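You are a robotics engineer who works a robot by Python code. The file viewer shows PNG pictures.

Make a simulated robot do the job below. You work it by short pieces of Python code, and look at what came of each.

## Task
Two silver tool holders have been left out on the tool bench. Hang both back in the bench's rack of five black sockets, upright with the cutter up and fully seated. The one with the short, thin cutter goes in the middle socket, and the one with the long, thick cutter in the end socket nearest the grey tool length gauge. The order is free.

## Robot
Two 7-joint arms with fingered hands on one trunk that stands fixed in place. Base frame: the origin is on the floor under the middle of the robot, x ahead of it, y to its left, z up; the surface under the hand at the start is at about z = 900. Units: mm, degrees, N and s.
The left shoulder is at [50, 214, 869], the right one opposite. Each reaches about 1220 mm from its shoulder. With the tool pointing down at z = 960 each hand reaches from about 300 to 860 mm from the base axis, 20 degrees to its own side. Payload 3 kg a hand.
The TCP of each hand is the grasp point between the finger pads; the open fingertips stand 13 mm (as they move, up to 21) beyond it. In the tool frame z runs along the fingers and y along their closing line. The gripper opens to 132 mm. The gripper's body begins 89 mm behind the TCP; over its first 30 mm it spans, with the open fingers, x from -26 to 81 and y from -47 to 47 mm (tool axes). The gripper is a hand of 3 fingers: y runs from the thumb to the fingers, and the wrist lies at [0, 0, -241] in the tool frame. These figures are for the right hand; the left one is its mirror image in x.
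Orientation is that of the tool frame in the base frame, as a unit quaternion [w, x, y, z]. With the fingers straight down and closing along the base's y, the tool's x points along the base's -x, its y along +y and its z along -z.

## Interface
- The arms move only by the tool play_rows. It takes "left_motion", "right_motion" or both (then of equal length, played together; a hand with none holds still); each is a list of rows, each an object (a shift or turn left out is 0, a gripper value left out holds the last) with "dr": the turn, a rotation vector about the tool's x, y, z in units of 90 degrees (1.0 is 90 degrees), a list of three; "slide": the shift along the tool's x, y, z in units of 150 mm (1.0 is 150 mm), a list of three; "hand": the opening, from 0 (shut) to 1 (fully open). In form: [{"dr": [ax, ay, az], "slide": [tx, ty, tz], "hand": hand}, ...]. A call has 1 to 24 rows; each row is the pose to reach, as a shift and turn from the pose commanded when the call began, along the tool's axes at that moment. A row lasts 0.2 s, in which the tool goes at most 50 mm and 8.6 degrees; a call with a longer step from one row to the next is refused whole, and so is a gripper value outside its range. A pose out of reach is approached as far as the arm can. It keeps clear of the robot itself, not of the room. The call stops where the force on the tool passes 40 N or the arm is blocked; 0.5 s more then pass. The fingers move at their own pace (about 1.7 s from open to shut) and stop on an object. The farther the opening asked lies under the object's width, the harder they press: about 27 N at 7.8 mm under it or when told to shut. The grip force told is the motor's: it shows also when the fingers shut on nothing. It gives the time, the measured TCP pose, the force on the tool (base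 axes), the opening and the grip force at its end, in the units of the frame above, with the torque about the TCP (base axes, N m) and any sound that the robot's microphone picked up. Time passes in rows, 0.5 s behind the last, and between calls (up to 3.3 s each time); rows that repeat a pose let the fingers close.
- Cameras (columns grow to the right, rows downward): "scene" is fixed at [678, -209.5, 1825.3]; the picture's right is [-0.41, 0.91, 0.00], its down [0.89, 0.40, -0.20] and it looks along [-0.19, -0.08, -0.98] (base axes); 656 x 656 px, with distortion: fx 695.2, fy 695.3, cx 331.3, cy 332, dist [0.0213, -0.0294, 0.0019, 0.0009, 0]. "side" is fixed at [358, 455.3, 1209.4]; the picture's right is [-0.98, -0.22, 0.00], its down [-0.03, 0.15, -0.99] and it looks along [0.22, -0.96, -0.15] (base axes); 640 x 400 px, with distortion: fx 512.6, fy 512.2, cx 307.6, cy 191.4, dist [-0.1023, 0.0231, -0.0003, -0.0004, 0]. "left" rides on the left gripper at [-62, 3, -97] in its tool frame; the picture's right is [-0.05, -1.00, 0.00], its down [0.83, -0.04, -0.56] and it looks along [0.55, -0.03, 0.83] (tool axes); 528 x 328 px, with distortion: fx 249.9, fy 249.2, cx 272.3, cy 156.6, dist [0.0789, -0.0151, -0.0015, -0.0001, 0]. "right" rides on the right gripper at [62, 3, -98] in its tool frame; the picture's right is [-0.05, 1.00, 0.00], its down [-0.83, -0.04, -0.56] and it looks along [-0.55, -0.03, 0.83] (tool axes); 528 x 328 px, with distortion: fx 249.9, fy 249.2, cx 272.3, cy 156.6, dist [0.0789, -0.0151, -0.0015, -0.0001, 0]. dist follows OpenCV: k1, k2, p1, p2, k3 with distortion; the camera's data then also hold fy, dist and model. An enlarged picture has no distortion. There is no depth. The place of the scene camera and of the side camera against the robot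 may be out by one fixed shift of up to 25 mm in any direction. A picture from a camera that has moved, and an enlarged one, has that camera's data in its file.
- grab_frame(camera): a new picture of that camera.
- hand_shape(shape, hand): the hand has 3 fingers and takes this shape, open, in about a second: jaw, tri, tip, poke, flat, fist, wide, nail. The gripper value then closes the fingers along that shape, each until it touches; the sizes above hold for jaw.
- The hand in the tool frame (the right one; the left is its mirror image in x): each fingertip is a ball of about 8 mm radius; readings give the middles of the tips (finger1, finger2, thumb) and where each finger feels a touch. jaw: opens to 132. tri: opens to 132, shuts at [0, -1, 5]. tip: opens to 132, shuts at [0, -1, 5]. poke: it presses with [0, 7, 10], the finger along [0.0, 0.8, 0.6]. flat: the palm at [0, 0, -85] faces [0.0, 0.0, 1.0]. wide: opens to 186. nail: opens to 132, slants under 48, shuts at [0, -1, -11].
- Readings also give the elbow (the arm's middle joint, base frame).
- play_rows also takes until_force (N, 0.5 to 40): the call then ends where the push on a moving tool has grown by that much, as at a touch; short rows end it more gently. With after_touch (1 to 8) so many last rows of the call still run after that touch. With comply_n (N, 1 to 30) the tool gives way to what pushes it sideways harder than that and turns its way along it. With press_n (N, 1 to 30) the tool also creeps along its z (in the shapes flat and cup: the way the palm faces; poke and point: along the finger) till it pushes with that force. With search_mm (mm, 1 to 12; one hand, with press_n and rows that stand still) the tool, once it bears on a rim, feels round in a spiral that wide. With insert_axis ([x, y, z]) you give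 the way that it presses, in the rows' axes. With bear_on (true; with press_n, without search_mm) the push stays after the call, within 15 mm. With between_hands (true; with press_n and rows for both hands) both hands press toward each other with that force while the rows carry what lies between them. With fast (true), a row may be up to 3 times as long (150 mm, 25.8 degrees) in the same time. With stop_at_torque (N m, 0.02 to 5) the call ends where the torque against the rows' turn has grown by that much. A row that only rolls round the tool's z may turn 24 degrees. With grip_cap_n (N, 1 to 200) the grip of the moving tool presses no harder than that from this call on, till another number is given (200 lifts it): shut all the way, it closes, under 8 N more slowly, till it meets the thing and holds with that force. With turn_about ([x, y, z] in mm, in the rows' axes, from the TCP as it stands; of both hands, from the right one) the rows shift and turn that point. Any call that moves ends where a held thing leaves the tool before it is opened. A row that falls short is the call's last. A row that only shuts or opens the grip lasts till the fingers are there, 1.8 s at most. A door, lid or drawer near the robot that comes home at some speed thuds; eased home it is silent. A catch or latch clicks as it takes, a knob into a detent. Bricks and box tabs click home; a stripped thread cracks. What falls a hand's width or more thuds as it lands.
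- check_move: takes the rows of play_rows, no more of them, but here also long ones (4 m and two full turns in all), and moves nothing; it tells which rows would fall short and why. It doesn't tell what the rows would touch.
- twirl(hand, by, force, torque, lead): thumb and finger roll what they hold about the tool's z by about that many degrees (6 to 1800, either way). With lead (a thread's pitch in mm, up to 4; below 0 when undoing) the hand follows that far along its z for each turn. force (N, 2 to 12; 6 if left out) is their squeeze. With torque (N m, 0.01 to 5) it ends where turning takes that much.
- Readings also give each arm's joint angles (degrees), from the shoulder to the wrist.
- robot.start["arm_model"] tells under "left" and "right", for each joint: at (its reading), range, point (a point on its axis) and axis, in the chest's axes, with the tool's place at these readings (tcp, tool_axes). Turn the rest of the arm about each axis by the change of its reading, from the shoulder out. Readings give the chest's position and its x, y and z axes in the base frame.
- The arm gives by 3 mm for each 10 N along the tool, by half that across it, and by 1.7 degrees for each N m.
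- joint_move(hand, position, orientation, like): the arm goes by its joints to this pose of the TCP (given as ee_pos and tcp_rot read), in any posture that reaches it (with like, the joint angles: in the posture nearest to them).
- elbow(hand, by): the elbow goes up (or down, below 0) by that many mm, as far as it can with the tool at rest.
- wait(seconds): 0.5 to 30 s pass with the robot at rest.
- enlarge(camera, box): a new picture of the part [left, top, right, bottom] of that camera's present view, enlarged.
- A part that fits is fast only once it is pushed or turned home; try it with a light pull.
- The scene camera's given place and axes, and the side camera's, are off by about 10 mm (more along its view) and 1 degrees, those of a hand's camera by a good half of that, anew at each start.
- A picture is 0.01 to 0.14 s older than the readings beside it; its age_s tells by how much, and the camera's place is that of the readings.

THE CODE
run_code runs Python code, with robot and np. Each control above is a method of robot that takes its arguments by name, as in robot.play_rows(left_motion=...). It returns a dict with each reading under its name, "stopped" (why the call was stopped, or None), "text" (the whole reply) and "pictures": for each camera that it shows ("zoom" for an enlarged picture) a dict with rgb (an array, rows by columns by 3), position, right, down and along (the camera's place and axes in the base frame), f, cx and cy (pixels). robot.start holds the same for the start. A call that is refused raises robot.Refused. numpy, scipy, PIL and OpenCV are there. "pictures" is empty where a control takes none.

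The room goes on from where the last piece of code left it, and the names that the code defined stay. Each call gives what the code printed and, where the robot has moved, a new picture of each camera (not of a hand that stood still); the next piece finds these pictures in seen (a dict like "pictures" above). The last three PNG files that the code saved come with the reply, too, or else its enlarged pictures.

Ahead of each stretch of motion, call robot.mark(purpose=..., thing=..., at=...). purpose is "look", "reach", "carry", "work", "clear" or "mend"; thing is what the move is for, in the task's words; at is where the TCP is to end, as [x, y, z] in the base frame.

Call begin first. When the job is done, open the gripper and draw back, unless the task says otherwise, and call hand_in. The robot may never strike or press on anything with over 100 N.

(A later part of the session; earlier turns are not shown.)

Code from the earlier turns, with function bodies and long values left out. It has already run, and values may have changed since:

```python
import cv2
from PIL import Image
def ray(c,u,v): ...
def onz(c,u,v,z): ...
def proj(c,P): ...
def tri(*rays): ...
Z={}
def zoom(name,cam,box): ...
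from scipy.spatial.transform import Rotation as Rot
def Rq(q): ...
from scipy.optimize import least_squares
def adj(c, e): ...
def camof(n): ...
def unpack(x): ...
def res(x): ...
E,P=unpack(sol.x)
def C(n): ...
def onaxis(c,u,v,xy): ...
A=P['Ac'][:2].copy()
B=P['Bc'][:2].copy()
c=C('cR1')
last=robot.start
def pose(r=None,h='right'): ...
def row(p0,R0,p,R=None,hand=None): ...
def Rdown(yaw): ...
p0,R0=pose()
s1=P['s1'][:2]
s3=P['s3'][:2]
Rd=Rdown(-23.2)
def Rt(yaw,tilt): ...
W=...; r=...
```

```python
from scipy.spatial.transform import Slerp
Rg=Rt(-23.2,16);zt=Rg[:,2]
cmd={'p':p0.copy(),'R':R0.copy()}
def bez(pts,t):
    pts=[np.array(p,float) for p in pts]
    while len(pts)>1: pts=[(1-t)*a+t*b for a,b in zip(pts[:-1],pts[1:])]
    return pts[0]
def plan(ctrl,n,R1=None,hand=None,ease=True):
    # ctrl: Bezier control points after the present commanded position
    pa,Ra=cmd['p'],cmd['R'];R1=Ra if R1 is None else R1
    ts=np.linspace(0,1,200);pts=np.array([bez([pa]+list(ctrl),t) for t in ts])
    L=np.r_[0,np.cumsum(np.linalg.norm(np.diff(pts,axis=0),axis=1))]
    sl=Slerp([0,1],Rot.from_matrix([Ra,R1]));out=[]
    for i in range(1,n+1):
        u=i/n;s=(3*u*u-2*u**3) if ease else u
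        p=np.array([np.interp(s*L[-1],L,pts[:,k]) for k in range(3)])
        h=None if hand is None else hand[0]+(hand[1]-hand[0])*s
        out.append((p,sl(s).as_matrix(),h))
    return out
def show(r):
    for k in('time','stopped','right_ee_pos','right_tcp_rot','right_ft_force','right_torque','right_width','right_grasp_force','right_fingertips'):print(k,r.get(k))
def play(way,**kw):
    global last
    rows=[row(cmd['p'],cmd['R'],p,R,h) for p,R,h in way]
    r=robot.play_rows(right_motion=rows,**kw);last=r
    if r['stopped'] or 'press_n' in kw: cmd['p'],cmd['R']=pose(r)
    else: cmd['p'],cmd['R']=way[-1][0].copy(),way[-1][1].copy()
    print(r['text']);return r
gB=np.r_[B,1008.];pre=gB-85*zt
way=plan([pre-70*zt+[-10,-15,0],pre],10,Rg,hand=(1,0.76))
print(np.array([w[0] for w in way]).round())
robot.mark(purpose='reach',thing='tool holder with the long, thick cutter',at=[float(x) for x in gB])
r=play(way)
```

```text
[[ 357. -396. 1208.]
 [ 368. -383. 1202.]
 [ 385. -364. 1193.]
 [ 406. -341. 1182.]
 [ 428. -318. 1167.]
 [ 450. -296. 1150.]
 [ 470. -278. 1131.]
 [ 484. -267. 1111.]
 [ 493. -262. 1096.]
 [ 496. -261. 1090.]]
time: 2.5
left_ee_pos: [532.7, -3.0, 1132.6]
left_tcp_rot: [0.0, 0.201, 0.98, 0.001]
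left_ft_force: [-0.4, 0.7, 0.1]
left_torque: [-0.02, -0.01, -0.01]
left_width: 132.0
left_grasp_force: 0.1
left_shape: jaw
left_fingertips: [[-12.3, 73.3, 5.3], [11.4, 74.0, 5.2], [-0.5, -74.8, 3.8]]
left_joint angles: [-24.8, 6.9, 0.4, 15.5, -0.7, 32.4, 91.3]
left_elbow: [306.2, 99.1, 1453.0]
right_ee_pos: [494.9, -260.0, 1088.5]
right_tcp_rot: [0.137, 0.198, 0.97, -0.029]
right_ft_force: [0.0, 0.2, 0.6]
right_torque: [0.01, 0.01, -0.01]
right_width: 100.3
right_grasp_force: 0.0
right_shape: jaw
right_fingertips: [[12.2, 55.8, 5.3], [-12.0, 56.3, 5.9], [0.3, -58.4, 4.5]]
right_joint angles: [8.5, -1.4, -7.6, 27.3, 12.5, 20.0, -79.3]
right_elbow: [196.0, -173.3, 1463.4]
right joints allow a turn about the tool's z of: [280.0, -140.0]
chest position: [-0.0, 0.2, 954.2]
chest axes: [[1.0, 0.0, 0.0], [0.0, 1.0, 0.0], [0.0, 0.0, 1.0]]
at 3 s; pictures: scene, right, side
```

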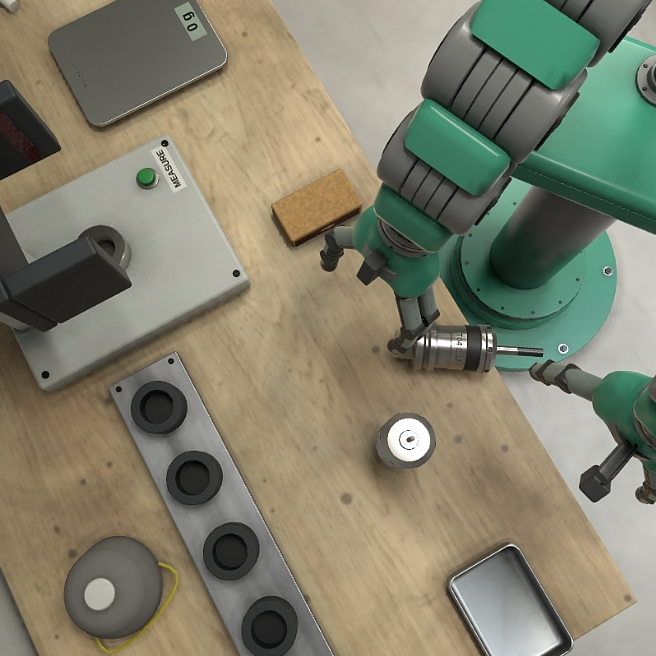

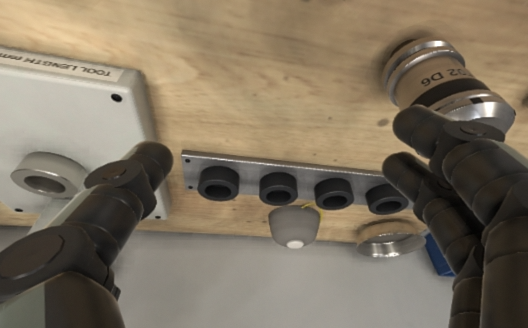

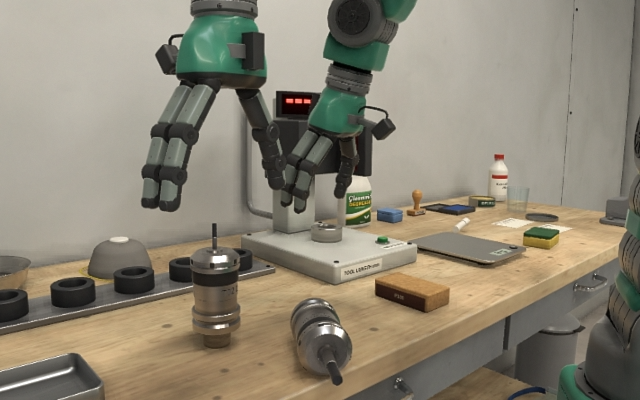

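```python
S1=dict(seen)
a=robot.grab_frame(camera='scene');print(a['text'])
zoom('cF','scene',[360,270,560,470]);zoom('sF','side',[240,270,420,400]);
Image.fromarray(a['pictures']['scene']['rgb']).save('a.png');Image.fromarray(Z['cF']['rgb']).save('b.png');Image.fromarray(Z['sF']['rgb']).save('c.png')
```

```text
taken
cF {'position': array([ 678. , -209.5, 1825.3]), 'right': array([-0.4093,  0.9124,  0.    ]), 'down': array([ 0.8934,  0.4008, -0.203 ]), 'along': array([-0.1852, -0.0831, -0.9792]), 'f': 2283.9, 'cx': -93.8, 'cy': 203.6, 'age_s': 0.045, 'rgb': (656, 656, 3)}
sF {'position': array([ 358. ,  455.3, 1209.4]), 'right': array([-0.9757, -0.2193,  0.    ]), 'down': array([-0.033 ,  0.1467, -0.9886]), 'along': array([ 0.2168, -0.9646, -0.1504]), 'f': 1511.1, 'cx': 251.9, 'cy': -232.7, 'age_s': 0.051, 'rgb': (397, 640, 3)}
at 3 s; pictures: a.png, b.png, c.png
```

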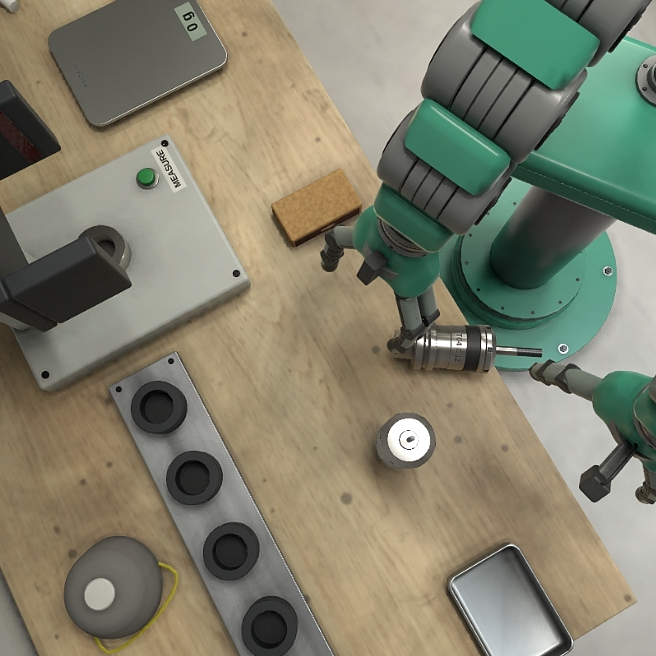

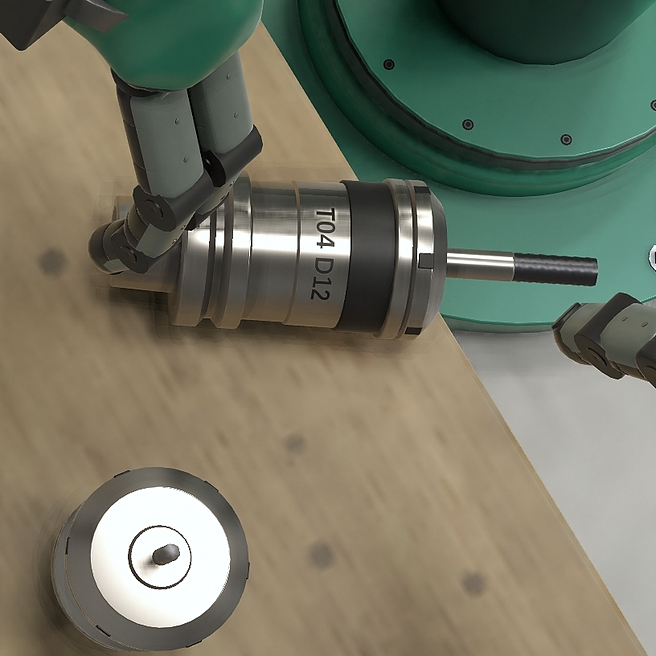

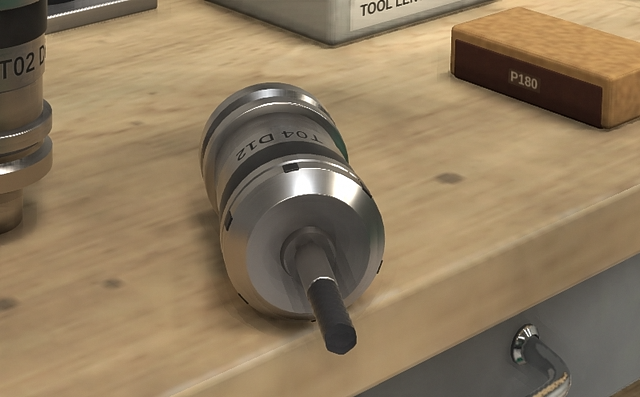

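```python
d=cv2.absdiff(S1['scene']['rgb'],a['pictures']['scene']['rgb'])[310:390,390:550].astype(float);print(d.mean(),d.max(),{k:v for k,v in a.items() if k not in('pictures',)})
c=C('cF')
tipB=tri(ray(c,597,272),ray(C('sF'),341,340));print(tipB)
for nm,u,v in [('tip',597,272),('cut',514,267),('cut0',452,263),('nutT',405,179),('nutB',397,338),('bandT',362,182),('bandB',355,332),('flB',183,326),('flT',240,174),('shB',110,287),('shT',114,198)]:
    print(nm,onz(c,u,v,931.5).round(1))
for u,v in [(270,30),(355,175),(450,335),(645,650)]:print('edge',onz(c,u,v,900).round(1))
zoom('sH','side',[260,60,420,220]);zoom('rH','right',[140,120,420,260]);zoom('cH','scene',[300,190,470,380]);
```

```text
4.01734375 202.0 {'stopped': None, 'text': 'taken', 'taken': ''}
(array([427.90996438, -34.94729975, 932.00982759]), [0.3, 0.3])
tip [427.4 -34.9 931.5]
cut [439.  -65.4 931.5]
cut0 [447.6 -88.2 931.5]
nutT [ 423.8 -117.7  931.5]
nutB [484.2 -96.7 931.5]
bandT [ 432.  -132.7  931.5]
bandB [ 488.8 -112.6  931.5]
flB [ 514.4 -174.9  931.5]
flT [ 448.9 -178.1  931.5]
shB [ 512.  -207.   931.5]
shT [ 478.5 -219.8  931.5]
edge [ 379.  -189.1  900. ]
edge [ 421.7 -133.5  900. ]
edge [467.3 -73.4 900. ]
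edge [552.2  42.9 900. ]
sH {'position': array([ 358. ,  455.3, 1209.4]), 'right': array([-0.9757, -0.2193,  0.    ]), 'down': array([-0.033 ,  0.1467, -0.9886]), 'along': array([ 0.2168, -0.9646, -0.1504]), 'f': 1256.6, 'cx': 239.3, 'cy': 326.1, 'age_s': 0.051, 'rgb': (397, 640, 3)}
rH {'position': array([ 416.3, -223. , 1165.3]), 'right': array([0.4371, 0.8994, 0.0106]), 'down': array([ 0.5737, -0.2878,  0.7669]), 'along': array([ 0.6927, -0.3291, -0.6418]), 'f': 482.0, 'cx': 250.0, 'cy': 100.5, 'age_s': 0.021, 'rgb': (328, 528, 3)}
cH {'position': array([ 678. , -209.5, 1825.3]), 'right': array([-0.4093,  0.9124,  0.    ]), 'down': array([ 0.8934,  0.4008, -0.203 ]), 'along': array([-0.1852, -0.0831, -0.9792]), 'f': 2400.3, 'cx': 142.7, 'cy': 490.3, 'age_s': 0.045, 'rgb': (656, 656, 3)}
at 3 s; pictures: 037_zoom.png, 038_zoom.png, 039_zoom.png
```

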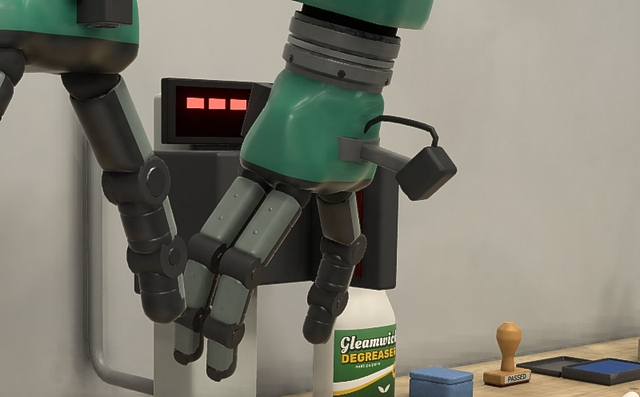

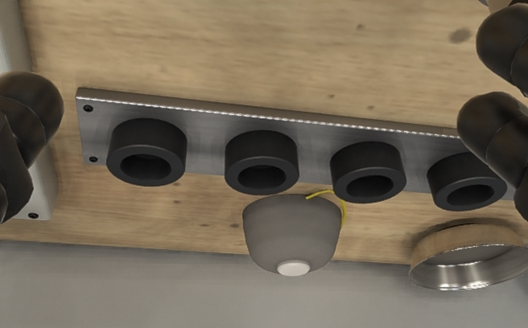

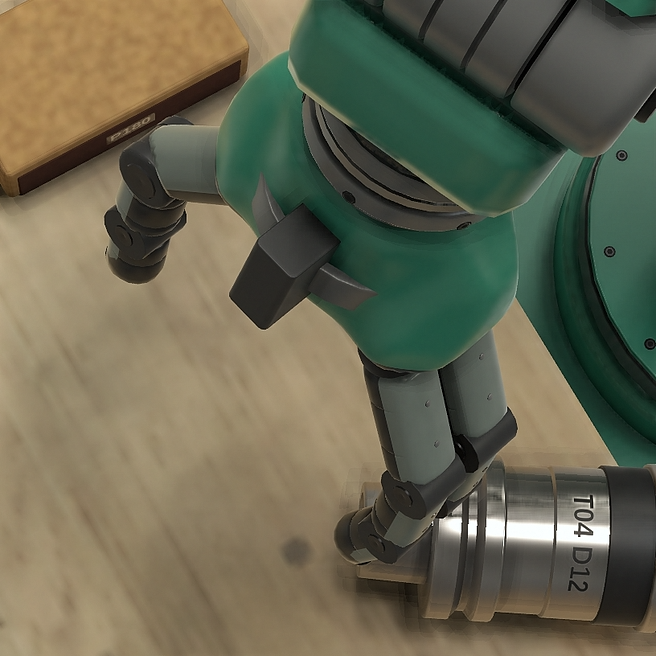

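```python
b=robot.grab_frame(camera='scene')
dd=cv2.absdiff(b['pictures']['scene']['rgb'],a['pictures']['scene']['rgb'])[310:390,390:550].astype(float);print(dd.mean(),dd.max())
ez=np.array([0,0,1.])
botB=np.array([495.3,-213.3,931.5]);dB=np.array([427.6,-35,931.5])-botB;dB/=np.linalg.norm(dB);print(dB)
def Rside(axis,app,al):
    # axis: holder's axis (to the cutter); app: approach direction square to it; al: angle of tool z from -axis
    al=np.radians(al);z=-np.cos(al)*axis+np.sin(al)*app;x=np.sin(al)*axis+np.cos(al)*app
    return np.column_stack([x,np.cross(z,x),z])
def hd(a): return np.array([np.cos(np.radians(a)),np.sin(np.radians(a)),0])
G=botB+78*dB
pl,Rl=pose(last,'left');pL=np.array([570,125,1150.])
for al in (60,68,75,82):
  for o in (-20,):
    R1=Rside(dB,-ez,al);R2=Rside(ez,hd(o),al)
    sl=Slerp([0,1],Rot.from_matrix([R1,R2]))
    W=[(G-90*R1[:,2],R1),(G,R1),(G+[0,0,60],R1)]
    for s in np.linspace(.1,1,10): W.append((bez([G+[0,0,60],[480,-220,1080],[560,-380,1080],[*s1,1040]],s),sl(s).as_matrix()))
    W+=[(np.r_[s1,993],R2)]
    r=robot.check_move(right_motion=[row(cmd['p'],cmd['R'],p,R) for p,R in W],left_motion=[row(pl,Rl,pL)]*len(W));print(al,o,np.degrees(Rot.from_matrix(R1.T@R2).magnitude()).round(),r['text'])
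```

```text
0.7952083333333333 4.0
[-0.35497034  0.93487756  0.        ]
60 -20 146.0 every row is in reach
left fingertips at the last pose, as now bent (base frame): [[611.0, 188.0, 1146.0], [589.0, 197.0, 1146.0], [541.0, 56.0, 1147.0]]
right fingertips at the last pose, as now bent (base frame): [[684.0, -511.0, 1000.0], [673.0, -507.0, 979.0], [717.0, -402.0, 989.0]]
68 -20 146.0 every row is in reach
left fingertips at the last pose, as now bent (base frame): [[611.0, 188.0, 1146.0], [589.0, 197.0, 1146.0], [541.0, 56.0, 1147.0]]
right fingertips at the last pose, as now bent (base frame): [[683.0, -510.0, 1001.0], [674.0, -507.0, 979.0], [718.0, -402.0, 990.0]]
75 -20 146.0 every row is in reach
left fingertips at the last pose, as now bent (base frame): [[611.0, 188.0, 1146.0], [589.0, 197.0, 1146.0], [541.0, 56.0, 1147.0]]
right fingertips at the last pose, as now bent (base frame): [[682.0, -510.0, 1003.0], [676.0, -508.0, 979.0], [718.0, -402.0, 991.0]]
82 -20 146.0 right hand would fall short: row 10, 11, 12, 13, 14 (row 10: joint 4 at its end (1 is at the shoulder); short by 12.0 mm and 4.0 degrees; no clear posture reaches the last pose from here; it does with the tool turned by [2.0, -1.0, 15.0] degrees about the base axes)
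left fingertips at the last pose, as now bent (base frame): [[611.0, 188.0, 1146.0], [589.0, 197.0, 1146.0], [541.0, 56.0, 1147.0]]
right fingertips at the last pose, as now bent (base frame): [[681.0, -510.0, 1003.0], [677.0, -508.0, 980.0], [718.0, -402.0, 991.0]]
at 3 s; pictures: scene, side
```

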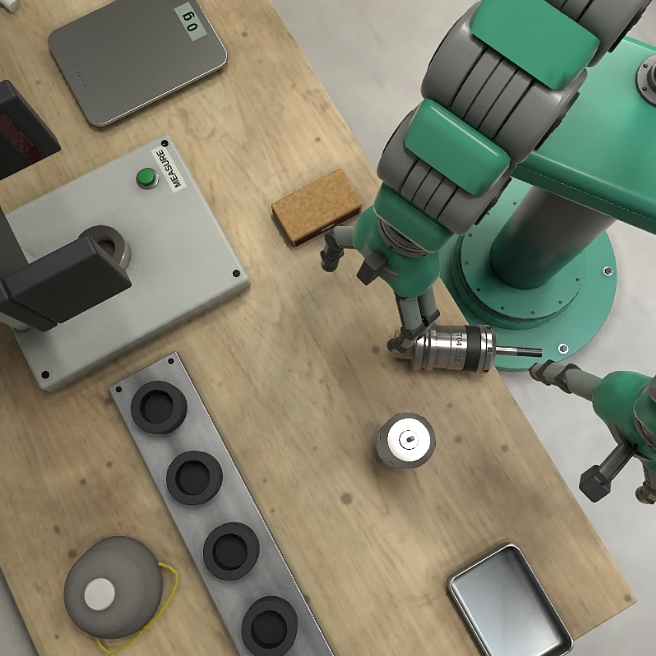

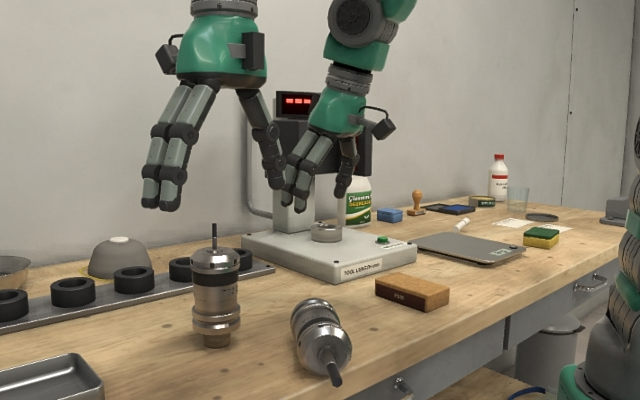

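```python
AL=68
R1=Rside(dB,-ez,AL);G=botB+77*dB+[0,0,-2.5];pre=G-75*R1[:,2];print(G,pre)
n=12
way=plan([[480,-200,1095],pre-60*R1[:,2],pre],n,R1)
lrows=[]
for i in range(1,n+1):
    u=min(1,i/7);s=3*u*u-2*u**3;lrows.append(row(pl,Rl,pl+s*(pL-pl)))
print(np.array([w[0] for w in way]).round())
print(robot.check_move(right_motion=[row(cmd['p'],cmd['R'],*w) for w in way],left_motion=lrows)['text'])
robot.mark(purpose='mend',thing='tipped tool holder with the long, thick cutter',at=[float(x) for x in G])
r=play(way,left_motion=lrows)
```

```text
[ 467.96728405 -141.31442756  929.        ] [ 457.9942169  -115.0485801   998.53878909]
[[ 495. -258. 1090.]
 [ 492. -247. 1090.]
 [ 488. -231. 1089.]
 [ 482. -211. 1086.]
 [ 477. -189. 1080.]
 [ 471. -167. 1072.]
 [ 465. -146. 1060.]
 [ 460. -128. 1046.]
 [ 457. -116. 1029.]
 [ 457. -112. 1013.]
 [ 458. -114. 1002.]
 [ 458. -115.  999.]]
every row is in reach
left fingertips at the last pose, as now bent (base frame): [[611.0, 188.0, 1146.0], [589.0, 197.0, 1146.0], [541.0, 56.0, 1147.0]]
right fingertips at the last pose, as now bent (base frame): [[506.0, -87.0, 988.0], [514.0, -108.0, 997.0], [404.0, -138.0, 993.0]]
time: 5.4
left_ee_pos: [570.0, 124.2, 1150.4]
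left_tcp_rot: [0.0, 0.201, 0.98, 0.001]
left_ft_force: [-0.9, 0.0, -0.6]
left_torque: [0.0, 0.01, 0.02]
left_width: 132.0
left_grasp_force: 0.0
left_shape: jaw
left_fingertips: [[-12.3, 73.3, 5.3], [11.4, 74.0, 5.2], [-0.5, -74.8, 3.8]]
left_joint angles: [-16.8, 6.9, 4.2, 14.5, -7.9, 33.8, 79.1]
left_elbow: [324.6, 179.7, 1457.5]
right_ee_pos: [457.0, -115.4, 996.9]
right_tcp_rot: [0.158, 0.557, 0.808, -0.109]
right_ft_force: [0.6, -0.2, -0.4]
right_torque: [-0.01, 0.0, -0.02]
right_width: 99.0
right_grasp_force: 0.0
right_shape: jaw
right_fingertips: [[12.5, 58.4, 5.2], [-11.5, 57.8, 5.0], [0.8, -60.1, 4.4]]
right_joint angles: [-9.6, 0.1, -30.6, 26.9, 41.7, 24.0, -21.8]
right_elbow: [185.9, 24.9, 1339.5]
left joints allow a turn about the tool's z of: [260.0, -100.0]
right joints allow a turn about the tool's z of: [200.0, -210.0]
chest position: [-0.0, 0.2, 954.2]
chest axes: [[1.0, 0.0, 0.0], [0.0, 1.0, 0.0], [0.0, 0.0, 1.0]]
at 5 s; pictures: scene, right, left, side
```

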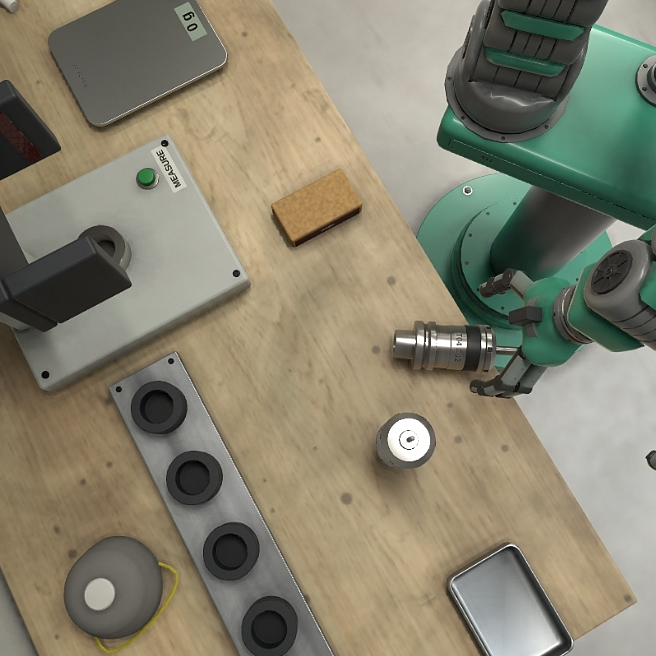

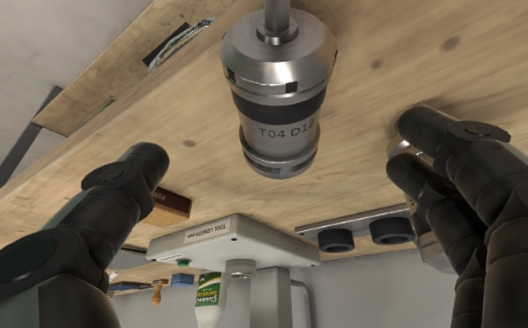

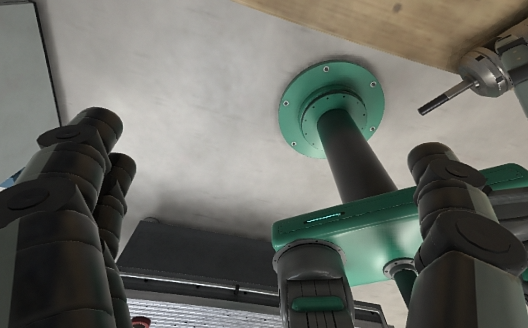

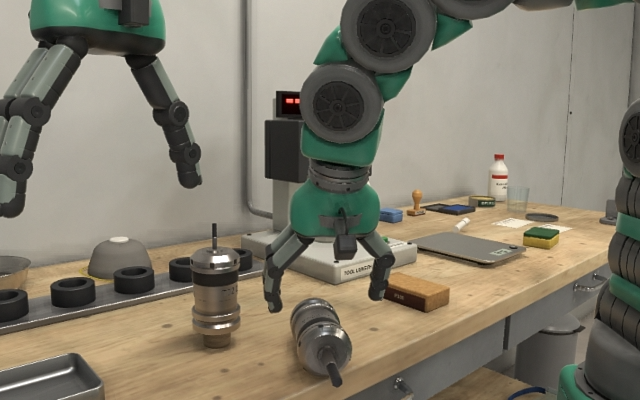

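```python
S2=dict(seen);Rstart=Rq(robot.start['right_tcp_rot'])
eT=np.r_[Rstart.T@E['right'][:3],Rstart.T@E['right'][3:]]
def RC(c,R): return adj(c,np.r_[R@eT[:3],R@eT[3:]])
def circ(ctr,ax,r,n=72):
    ax=np.array(ax,float);u=np.cross(ax,[0.3,0.5,0.81]);u/=np.linalg.norm(u);v=np.cross(ax,u)
    return [ctr+r*(np.cos(t)*u+np.sin(t)*v) for t in np.linspace(0,2*np.pi,n)]
def holder_curves(bot,ax,L):
    return [circ(bot+h*ax,ax,r) for h,r in[(0,18),(25,31.5),(50,31.5),(103,31.5),(118,31.5),(129,10.5),(L,6 if L>170 else 3)]]
def overlay(c,curves,fn,k=2,pts=()):
    im=cv2.resize(c['rgb'],None,fx=k,fy=k,interpolation=cv2.INTER_CUBIC)
    for cu in curves:
        for q in cu:
            u,v=(proj(c,q)+.5)*k-.5
            if abs(u)<5000 and abs(v)<5000: cv2.circle(im,(int(round(u)),int(round(v))),1,(255,0,0),-1)
    for q in pts:
        u,v=(proj(c,q)+.5)*k-.5;cv2.circle(im,(int(round(u)),int(round(v))),3,(0,255,0),-1)
    Image.fromarray(im).save(fn)
p,R=pose();T=[p+R@np.array(t) for t in last['right_fingertips']]
overlay(RC(seen['right'],R),holder_curves(botB,dB,190),'a.png',2,T)
zoom('c2','scene',[380,260,560,440]);overlay(C('c2'),holder_curves(botB,dB,190),'b.png',1.5,T)
zoom('s2','side',[240,240,420,400]);overlay(C('s2'),holder_curves(botB,dB,190),'c.png',1.5,T)
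```

```text
c2 {'position': array([ 678. , -209.5, 1825.3]), 'right': array([-0.4093,  0.9124,  0.    ]), 'down': array([ 0.8934,  0.4008, -0.203 ]), 'along': array([-0.1852, -0.0831, -0.9792]), 'f': 2535.2, 'cx': -176.6, 'cy': 262.6, 'age_s': 0.049, 'rgb': (656, 656, 3)}
s2 {'position': array([ 358. ,  455.3, 1209.4]), 'right': array([-0.9757, -0.2193,  0.    ]), 'down': array([-0.033 ,  0.1467, -0.9886]), 'along': array([ 0.2168, -0.9646, -0.1504]), 'f': 1233.9, 'cx': 264.4, 'cy': -117.2, 'age_s': 0.021, 'rgb': (397, 640, 3)}
at 5 s; pictures: a.png, b.png, c.png
```

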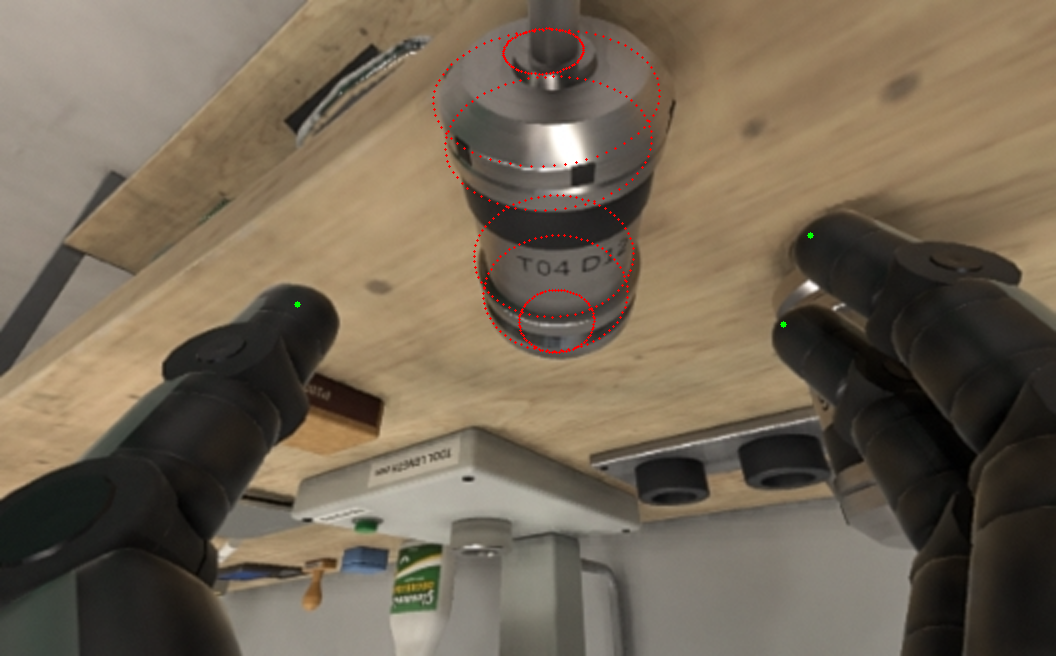

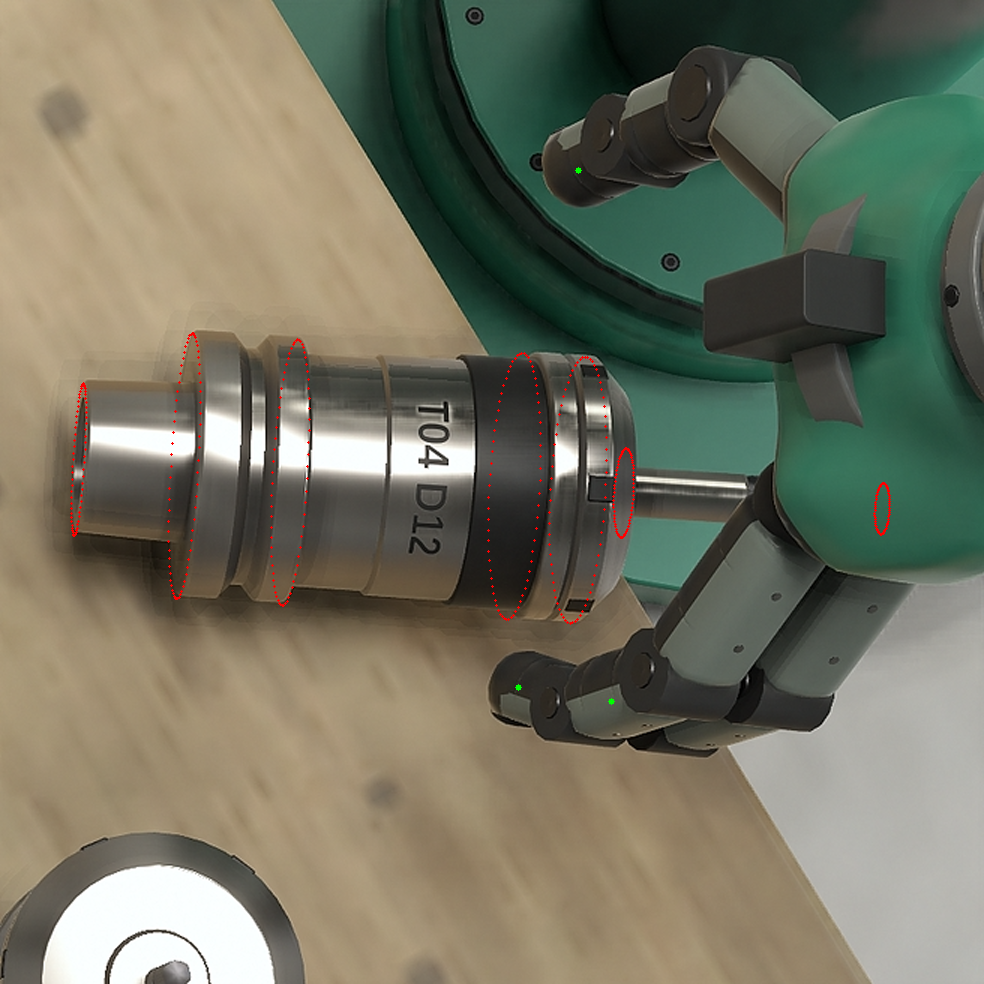

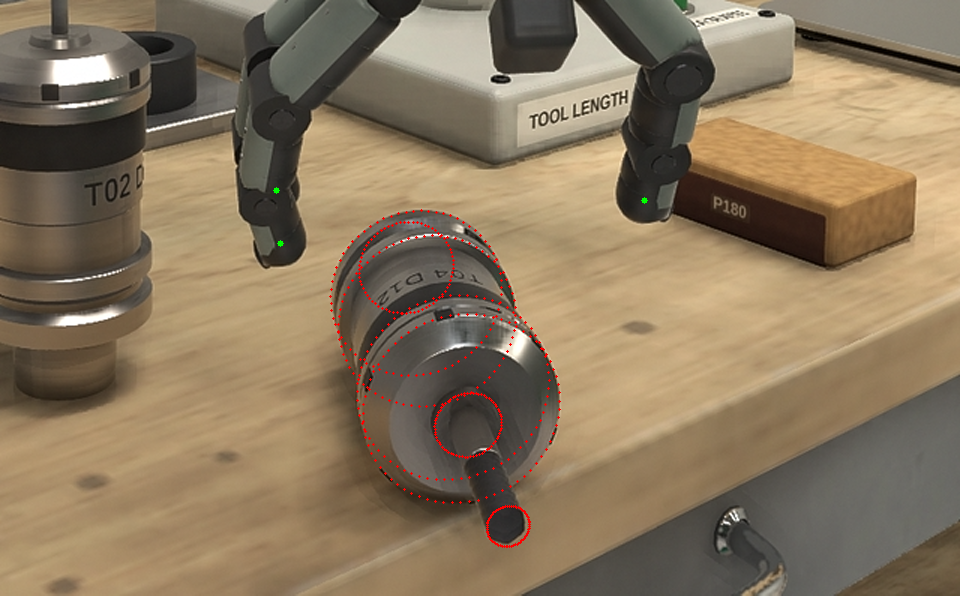

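```python
G2=G+2*R1[:,1]+[0,0,1]
way=plan([G2],6,R1,hand=(0.76,0.66))
way+=[(G2,R1,0.66),(G2,R1,0.0),(G2,R1,0.0)]
r=play(way)
```

```text
time: 9.3
left_ee_pos: [570.0, 124.2, 1150.3]
left_tcp_rot: [0.0, 0.201, 0.98, 0.001]
left_ft_force: [-0.7, 0.6, 0.2]
left_mean force: [-0.07, 0.06, 0.15]
left_torque: [-0.03, -0.03, 0.01]
left_width: 132.0
left_grasp_force: 0.0
left_shape: jaw
left_fingertips: [[-12.3, 73.3, 5.3], [11.4, 74.0, 5.2], [-0.5, -74.8, 3.8]]
left_joint angles: [-16.8, 6.9, 4.2, 14.5, -7.9, 33.8, 79.1]
left_elbow: [324.6, 179.7, 1457.5]
right_ee_pos: [469.1, -142.7, 929.9]
right_tcp_rot: [0.158, 0.557, 0.808, -0.109]
right_ft_force: [0.8, 0.6, 0.0]
right_mean force: [0.43, 0.08, 0.12]
right_torque: [-0.01, -0.03, 0.05]
right_width: 49.2
right_grasp_force: 26.9
right_shape: jaw
right_fingertips: [[12.9, 30.8, 4.6], [-11.7, 33.0, 5.0], [0.0, -33.8, 4.4]]
right_touch: [[10.6, 27.2, 2.8], [-11.4, 28.8, 4.1], [0.4, -28.0, 3.6]]
right_joint angles: [-13.3, 2.7, -28.8, 29.8, 42.6, 19.0, -23.5]
right_elbow: [223.0, 20.8, 1317.4]
right joints allow a turn about the tool's z of: [200.0, -210.0]
chest position: [-0.0, 0.2, 954.2]
chest axes: [[1.0, 0.0, 0.0], [0.0, 1.0, 0.0], [0.0, 0.0, 1.0]]
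at 9 s; pictures: scene, right, side
```

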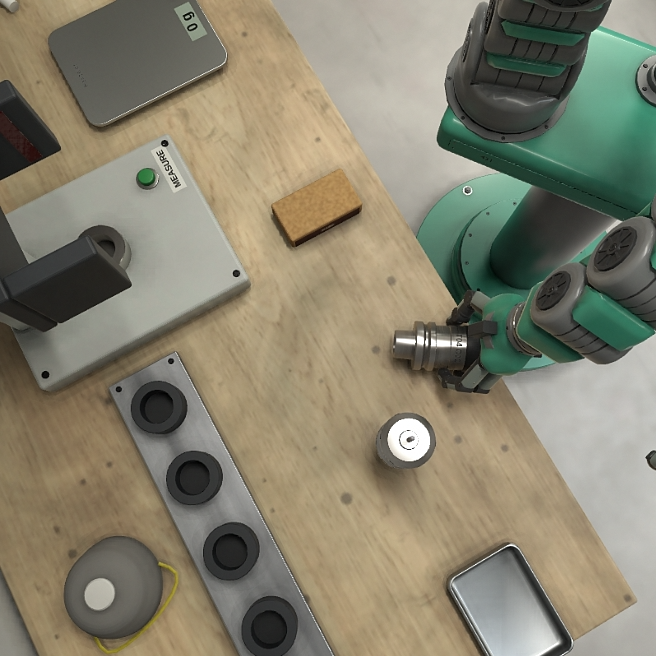

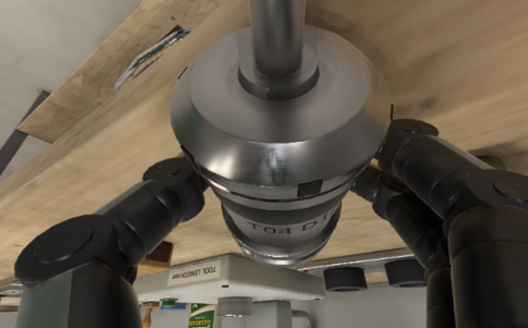

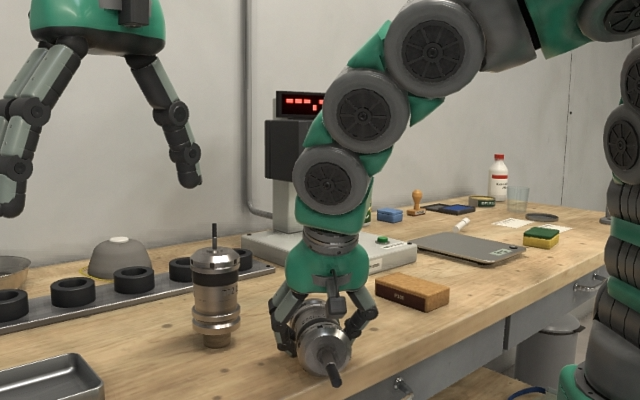

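```python
S3=dict(seen);grip0=last
up=G2+[8,-22,45]
robot.mark(purpose='carry',thing='tool holder with the long, thick cutter',at=[float(s1[0]),float(s1[1]),992.])
way=plan([G2+[0,0,25],up],6)
r=play(way)
```

```text
time: 10.8
left_ee_pos: [570.1, 124.2, 1150.3]
left_tcp_rot: [0.0, 0.201, 0.98, 0.001]
left_ft_force: [-0.1, -0.3, 0.0]
left_torque: [0.03, 0.02, 0.01]
left_width: 132.0
left_grasp_force: 0.0
left_shape: jaw
left_fingertips: [[-12.3, 73.3, 5.3], [11.4, 74.0, 5.2], [-0.5, -74.8, 3.8]]
left_joint angles: [-16.7, 6.9, 4.2, 14.5, -7.9, 33.8, 79.1]
left_elbow: [324.6, 179.7, 1457.5]
right_ee_pos: [477.2, -163.3, 974.4]
right_tcp_rot: [0.156, 0.558, 0.808, -0.108]
right_ft_force: [-0.3, -0.2, -14.8]
right_torque: [0.12, 0.03, -0.02]
right_width: 48.4
right_grasp_force: 27.3
right_shape: jaw
right_fingertips: [[12.9, 30.8, 4.6], [-11.8, 33.7, 5.9], [0.0, -33.8, 4.4]]
right_touch: [[11.2, 26.6, 4.0], [-10.8, 28.5, 6.5], [0.1, -27.7, 4.3]]
right_joint angles: [-7.1, 1.2, -27.8, 28.4, 38.6, 20.9, -25.9]
right_elbow: [215.8, 0.8, 1343.1]
right joints allow a turn about the tool's z of: [200.0, -210.0]
chest position: [0.1, 0.2, 954.2]
chest axes: [[1.0, 0.0, -0.0001], [0.0, 1.0, 0.0], [0.0001, 0.0, 1.0]]
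at 11 s; pictures: scene, right, side
```

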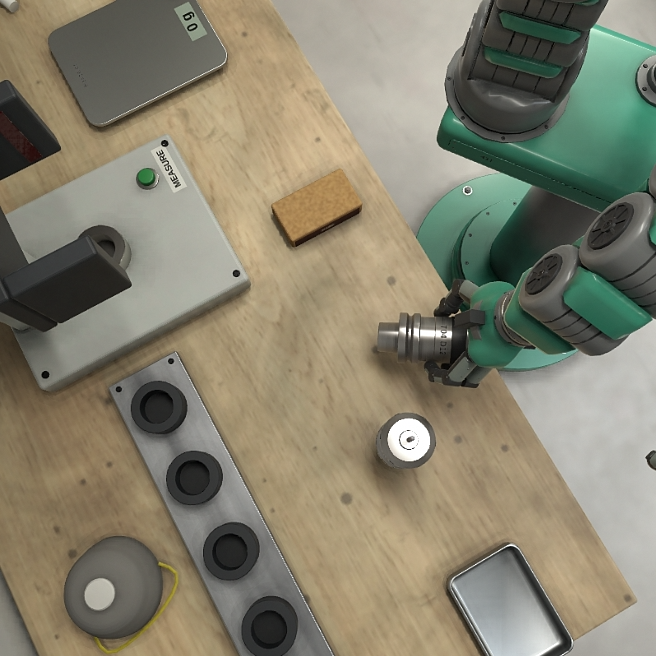

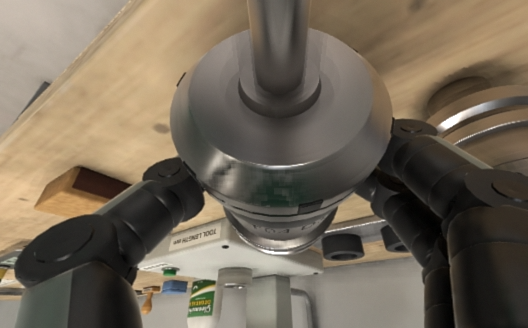

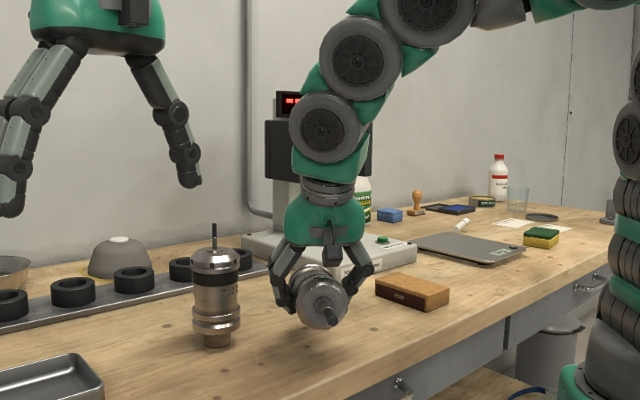

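```python
S4=dict(seen);r4=last
zoom('c4','scene',[360,260,520,420]);zoom('s4','side',[260,240,390,350]);
g=robot.grab_frame(camera='right')['pictures']['right']
Image.fromarray(np.hstack([S4['right']['rgb'],g['rgb']])).save('a.png');Image.fromarray(Z['c4']['rgb']).save('b.png');Image.fromarray(Z['s4']['rgb']).save('c.png')
```

```text
c4 {'position': array([ 678. , -209.5, 1825.3]), 'right': array([-0.4093,  0.9124,  0.    ]), 'down': array([ 0.8934,  0.4008, -0.203 ]), 'along': array([-0.1852, -0.0831, -0.9792]), 'f': 2851.6, 'cx': -117.1, 'cy': 295.4, 'age_s': 0.023, 'rgb': (656, 656, 3)}
s4 {'position': array([ 358. ,  455.3, 1209.4]), 'right': array([-0.9757, -0.2193,  0.    ]), 'down': array([-0.033 ,  0.1467, -0.9886]), 'along': array([ 0.2168, -0.9646, -0.1504]), 'f': 1814.1, 'cx': 257.3, 'cy': -172.3, 'age_s': 0.029, 'rgb': (397, 640, 3)}
at 11 s; pictures: a.png, b.png, c.png
```

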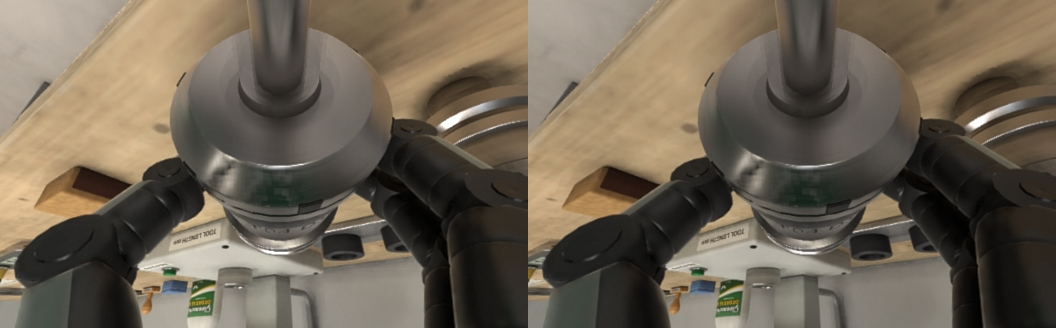

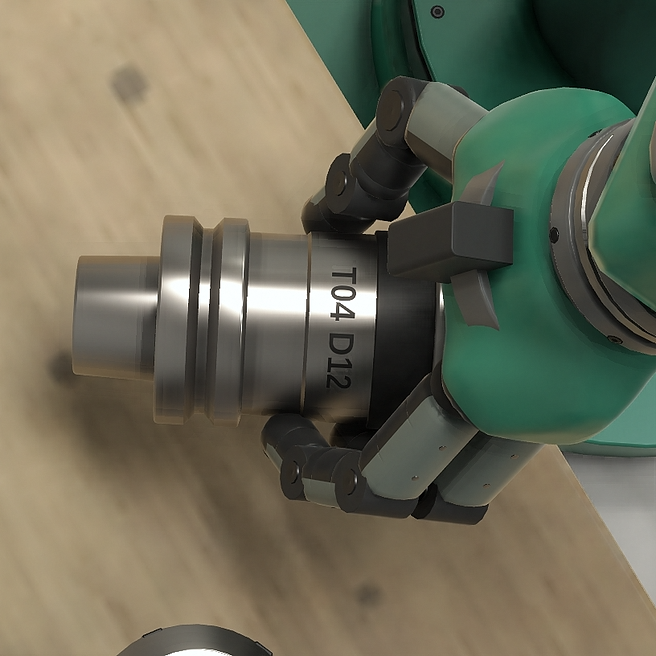

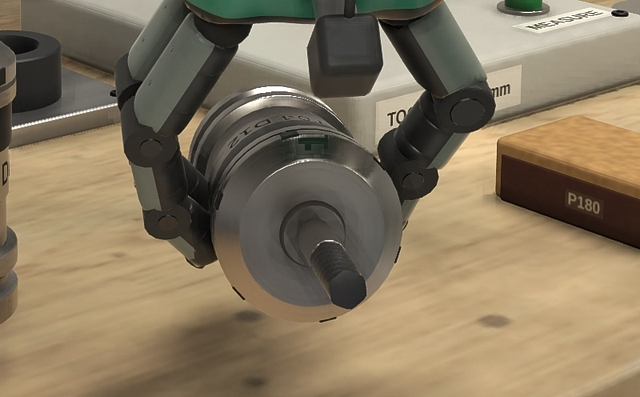

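```python
def fit_axis(ob,bot,ax):
    def f(x):
        a=x[3:]/np.linalg.norm(x[3:])
        return np.concatenate([(proj(c,x[:3]+h*a)-[u,v])/s for c,h,u,v,s in ob]+[[(np.linalg.norm(x[3:])-1)*100]])
    so=least_squares(f,np.r_[bot,ax]);print('res',so.fun.round(1))
    return so.x[:3],so.x[3:]/np.linalg.norm(so.x[3:])
p,R=pose()
bot,ax=fit_axis([(C('s4'),190,347,289,1),(C('s4'),129,313,232,1.5),(C('c4'),0,76,315,1.5),(C('c4'),25,160,320,1.5)],botB+[8,-22,45],dB)
print(bot,ax,'in tool',R.T@(bot-p),R.T@ax,'alpha',np.degrees(np.arccos(-(R.T@ax)[2])))
botT,axT=R.T@(bot-p),R.T@ax
print('axis point h=77',botT+77*axT)
overlay(C('c4'),holder_curves(bot,ax,190),'a.png',1.2);overlay(C('s4'),holder_curves(bot,ax,190),'b.png',1.5);overlay(RC(S4['right'],R),holder_curves(bot,ax,190),'c.png',2)
```

```text
res [ 0.1  0.  -0.2 -0.   0.4  0.2 -0.4 -0.2 -0. ]
[ 503.30161898 -234.44961637  971.63692826] [-0.34352066  0.93459689  0.09231578] in tool [-69.29770024  -0.78174921  30.79634066] [ 0.88961731  0.00962851 -0.45660522] alpha 62.83173548417036
axis point h=77 [-0.79716706 -0.04035394 -4.36226123]
at 11 s; pictures: a.png, b.png, c.png
```

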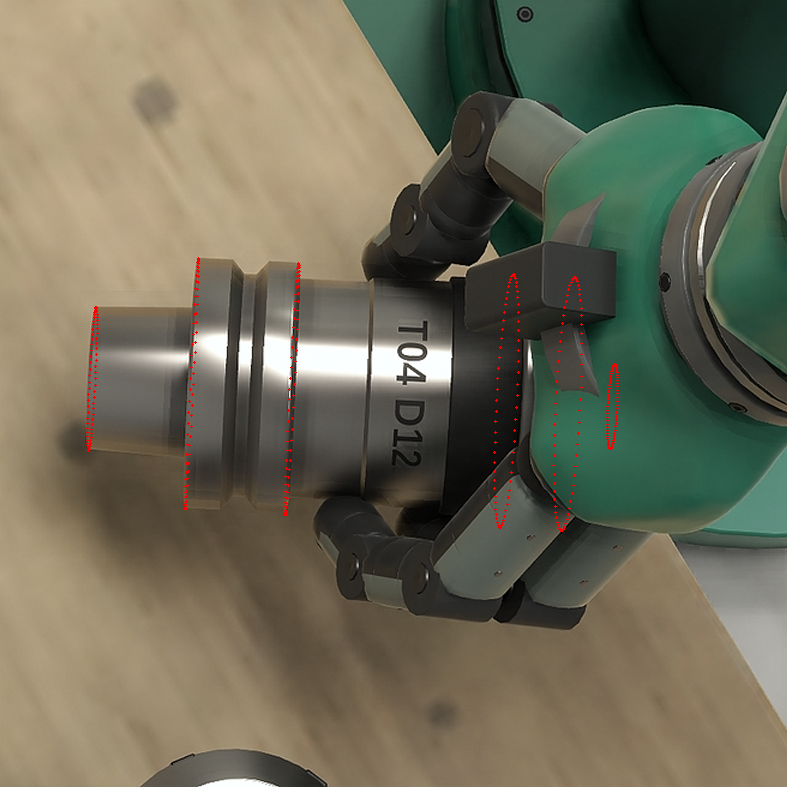

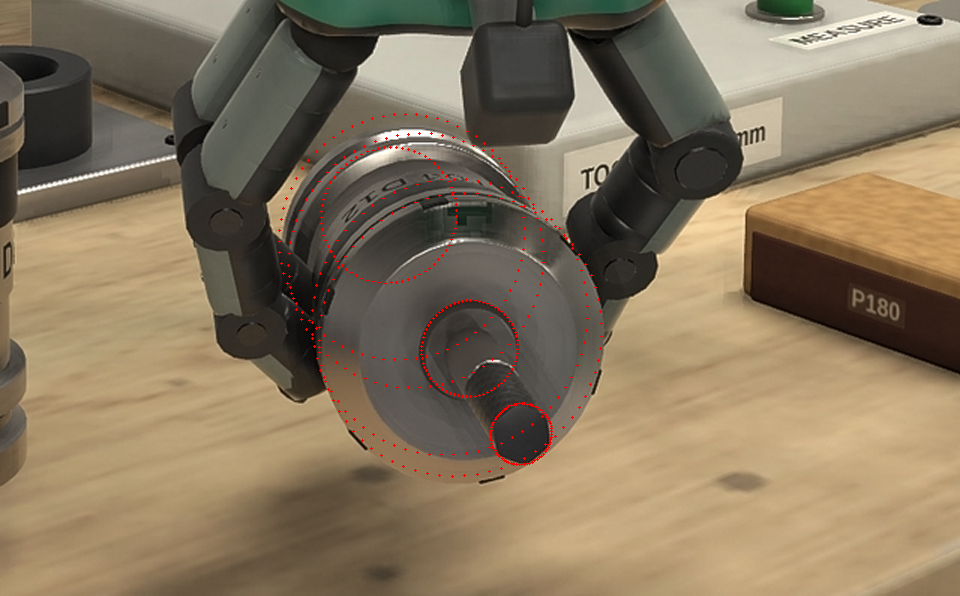

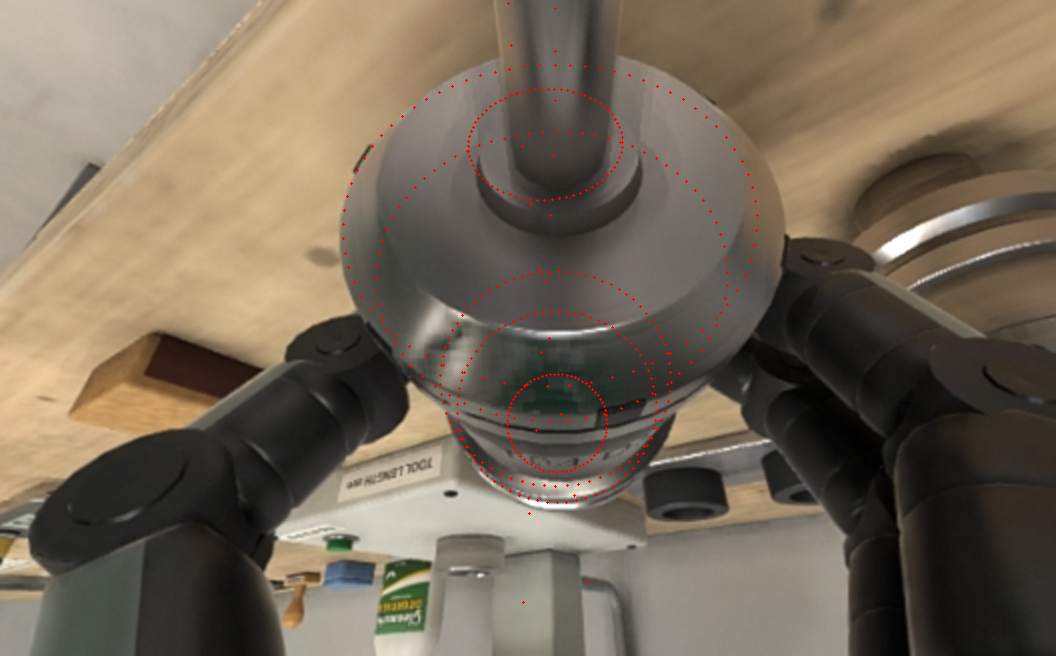

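```python
def trap(u,a=0.17):
    v=1/(1-a)
    return v*u*u/(2*a) if u<a else (1-v*(1-u)**2/(2*a) if u>1-a else v*(u-a/2))
def Rht(h,t):
    # closing axis level; heading h of the camera side, tool z leaned by t from straight down toward that heading
    return Rside(ez,hd(h),t)
h0=np.degrees(np.arctan2(dB[1],dB[0]));print(np.abs(Rht(h0,AL-90)-R1).max())
def curve(ctrl):
    pts=np.array([bez(ctrl,t) for t in np.linspace(0,1,200)]);L=np.r_[0,np.cumsum(np.linalg.norm(np.diff(pts,axis=0),axis=1))]
    return lambda s:np.array([np.interp(s*L[-1],L,pts[:,k]) for k in range(3)])
al=61.5;R2=Rht(-20,al)
hov=np.r_[s1,962.]-R2@(np.array([-0.8,0,-4.4])-77*np.array([np.sin(np.radians(al)),0,-np.cos(np.radians(al))]));print(hov)
cv=curve([cmd['p'],[485,-215,1060],[540,-350,1065],hov])
way=[]
for i in range(1,25):
    s=trap(i/24);way.append((cv(s),Rht(h0+(-20-h0)*s,AL-90+(al-AL+90)*s),None))
for p_,R_,_ in way[::3]:
    a_=R_@axT;b_=p_+R_@botT;print(p_.round(),'shank',b_.round(),'tip',(b_+190*a_).round(),'wrist',(p_-241*R_[:,2]).round())
ck=robot.check_move(right_motion=[row(cmd['p'],cmd['R'],*w) for w in way]);print(ck['text'])
```

```text
1.6653345369377348e-16
[ 697.97249652 -455.87043254 1037.60355514]
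[ 478. -164.  977.] shank [ 503. -235.  974.] tip [440. -57. 993.] wrist [ 448.  -81. 1201.]
[ 483. -188. 1005.] shank [ 493. -262.  991.] tip [ 469.  -78. 1035.] wrist [ 475. -131. 1239.]
[ 502. -236. 1034.] shank [ 487. -305. 1005.] tip [ 524. -138. 1088.] wrist [ 503. -231. 1275.]
[ 530. -287. 1048.] shank [ 497. -340. 1004.] tip [ 576. -214. 1123.] wrist [ 505. -328. 1284.]
[ 565. -336. 1052.] shank [ 525. -367.  996.] tip [ 619. -294. 1144.] wrist [ 489. -397. 1273.]
[ 606. -381. 1051.] shank [ 570. -392.  985.] tip [ 650. -366. 1155.] wrist [ 470. -428. 1244.]
[ 651. -421. 1045.] shank [ 628. -420.  973.] tip [ 674. -422. 1157.] wrist [ 468. -419. 1203.]
[ 690. -450. 1039.] shank [ 682. -447.  964.] tip [ 692. -452. 1153.] wrist [ 491. -390. 1162.]
every row is in reach
right fingertips at the last pose, as now bent (base frame): [[696.0, -489.0, 1045.0], [686.0, -487.0, 1023.0], [712.0, -425.0, 1035.0]]
at 11 s; pictures: scene, side
```

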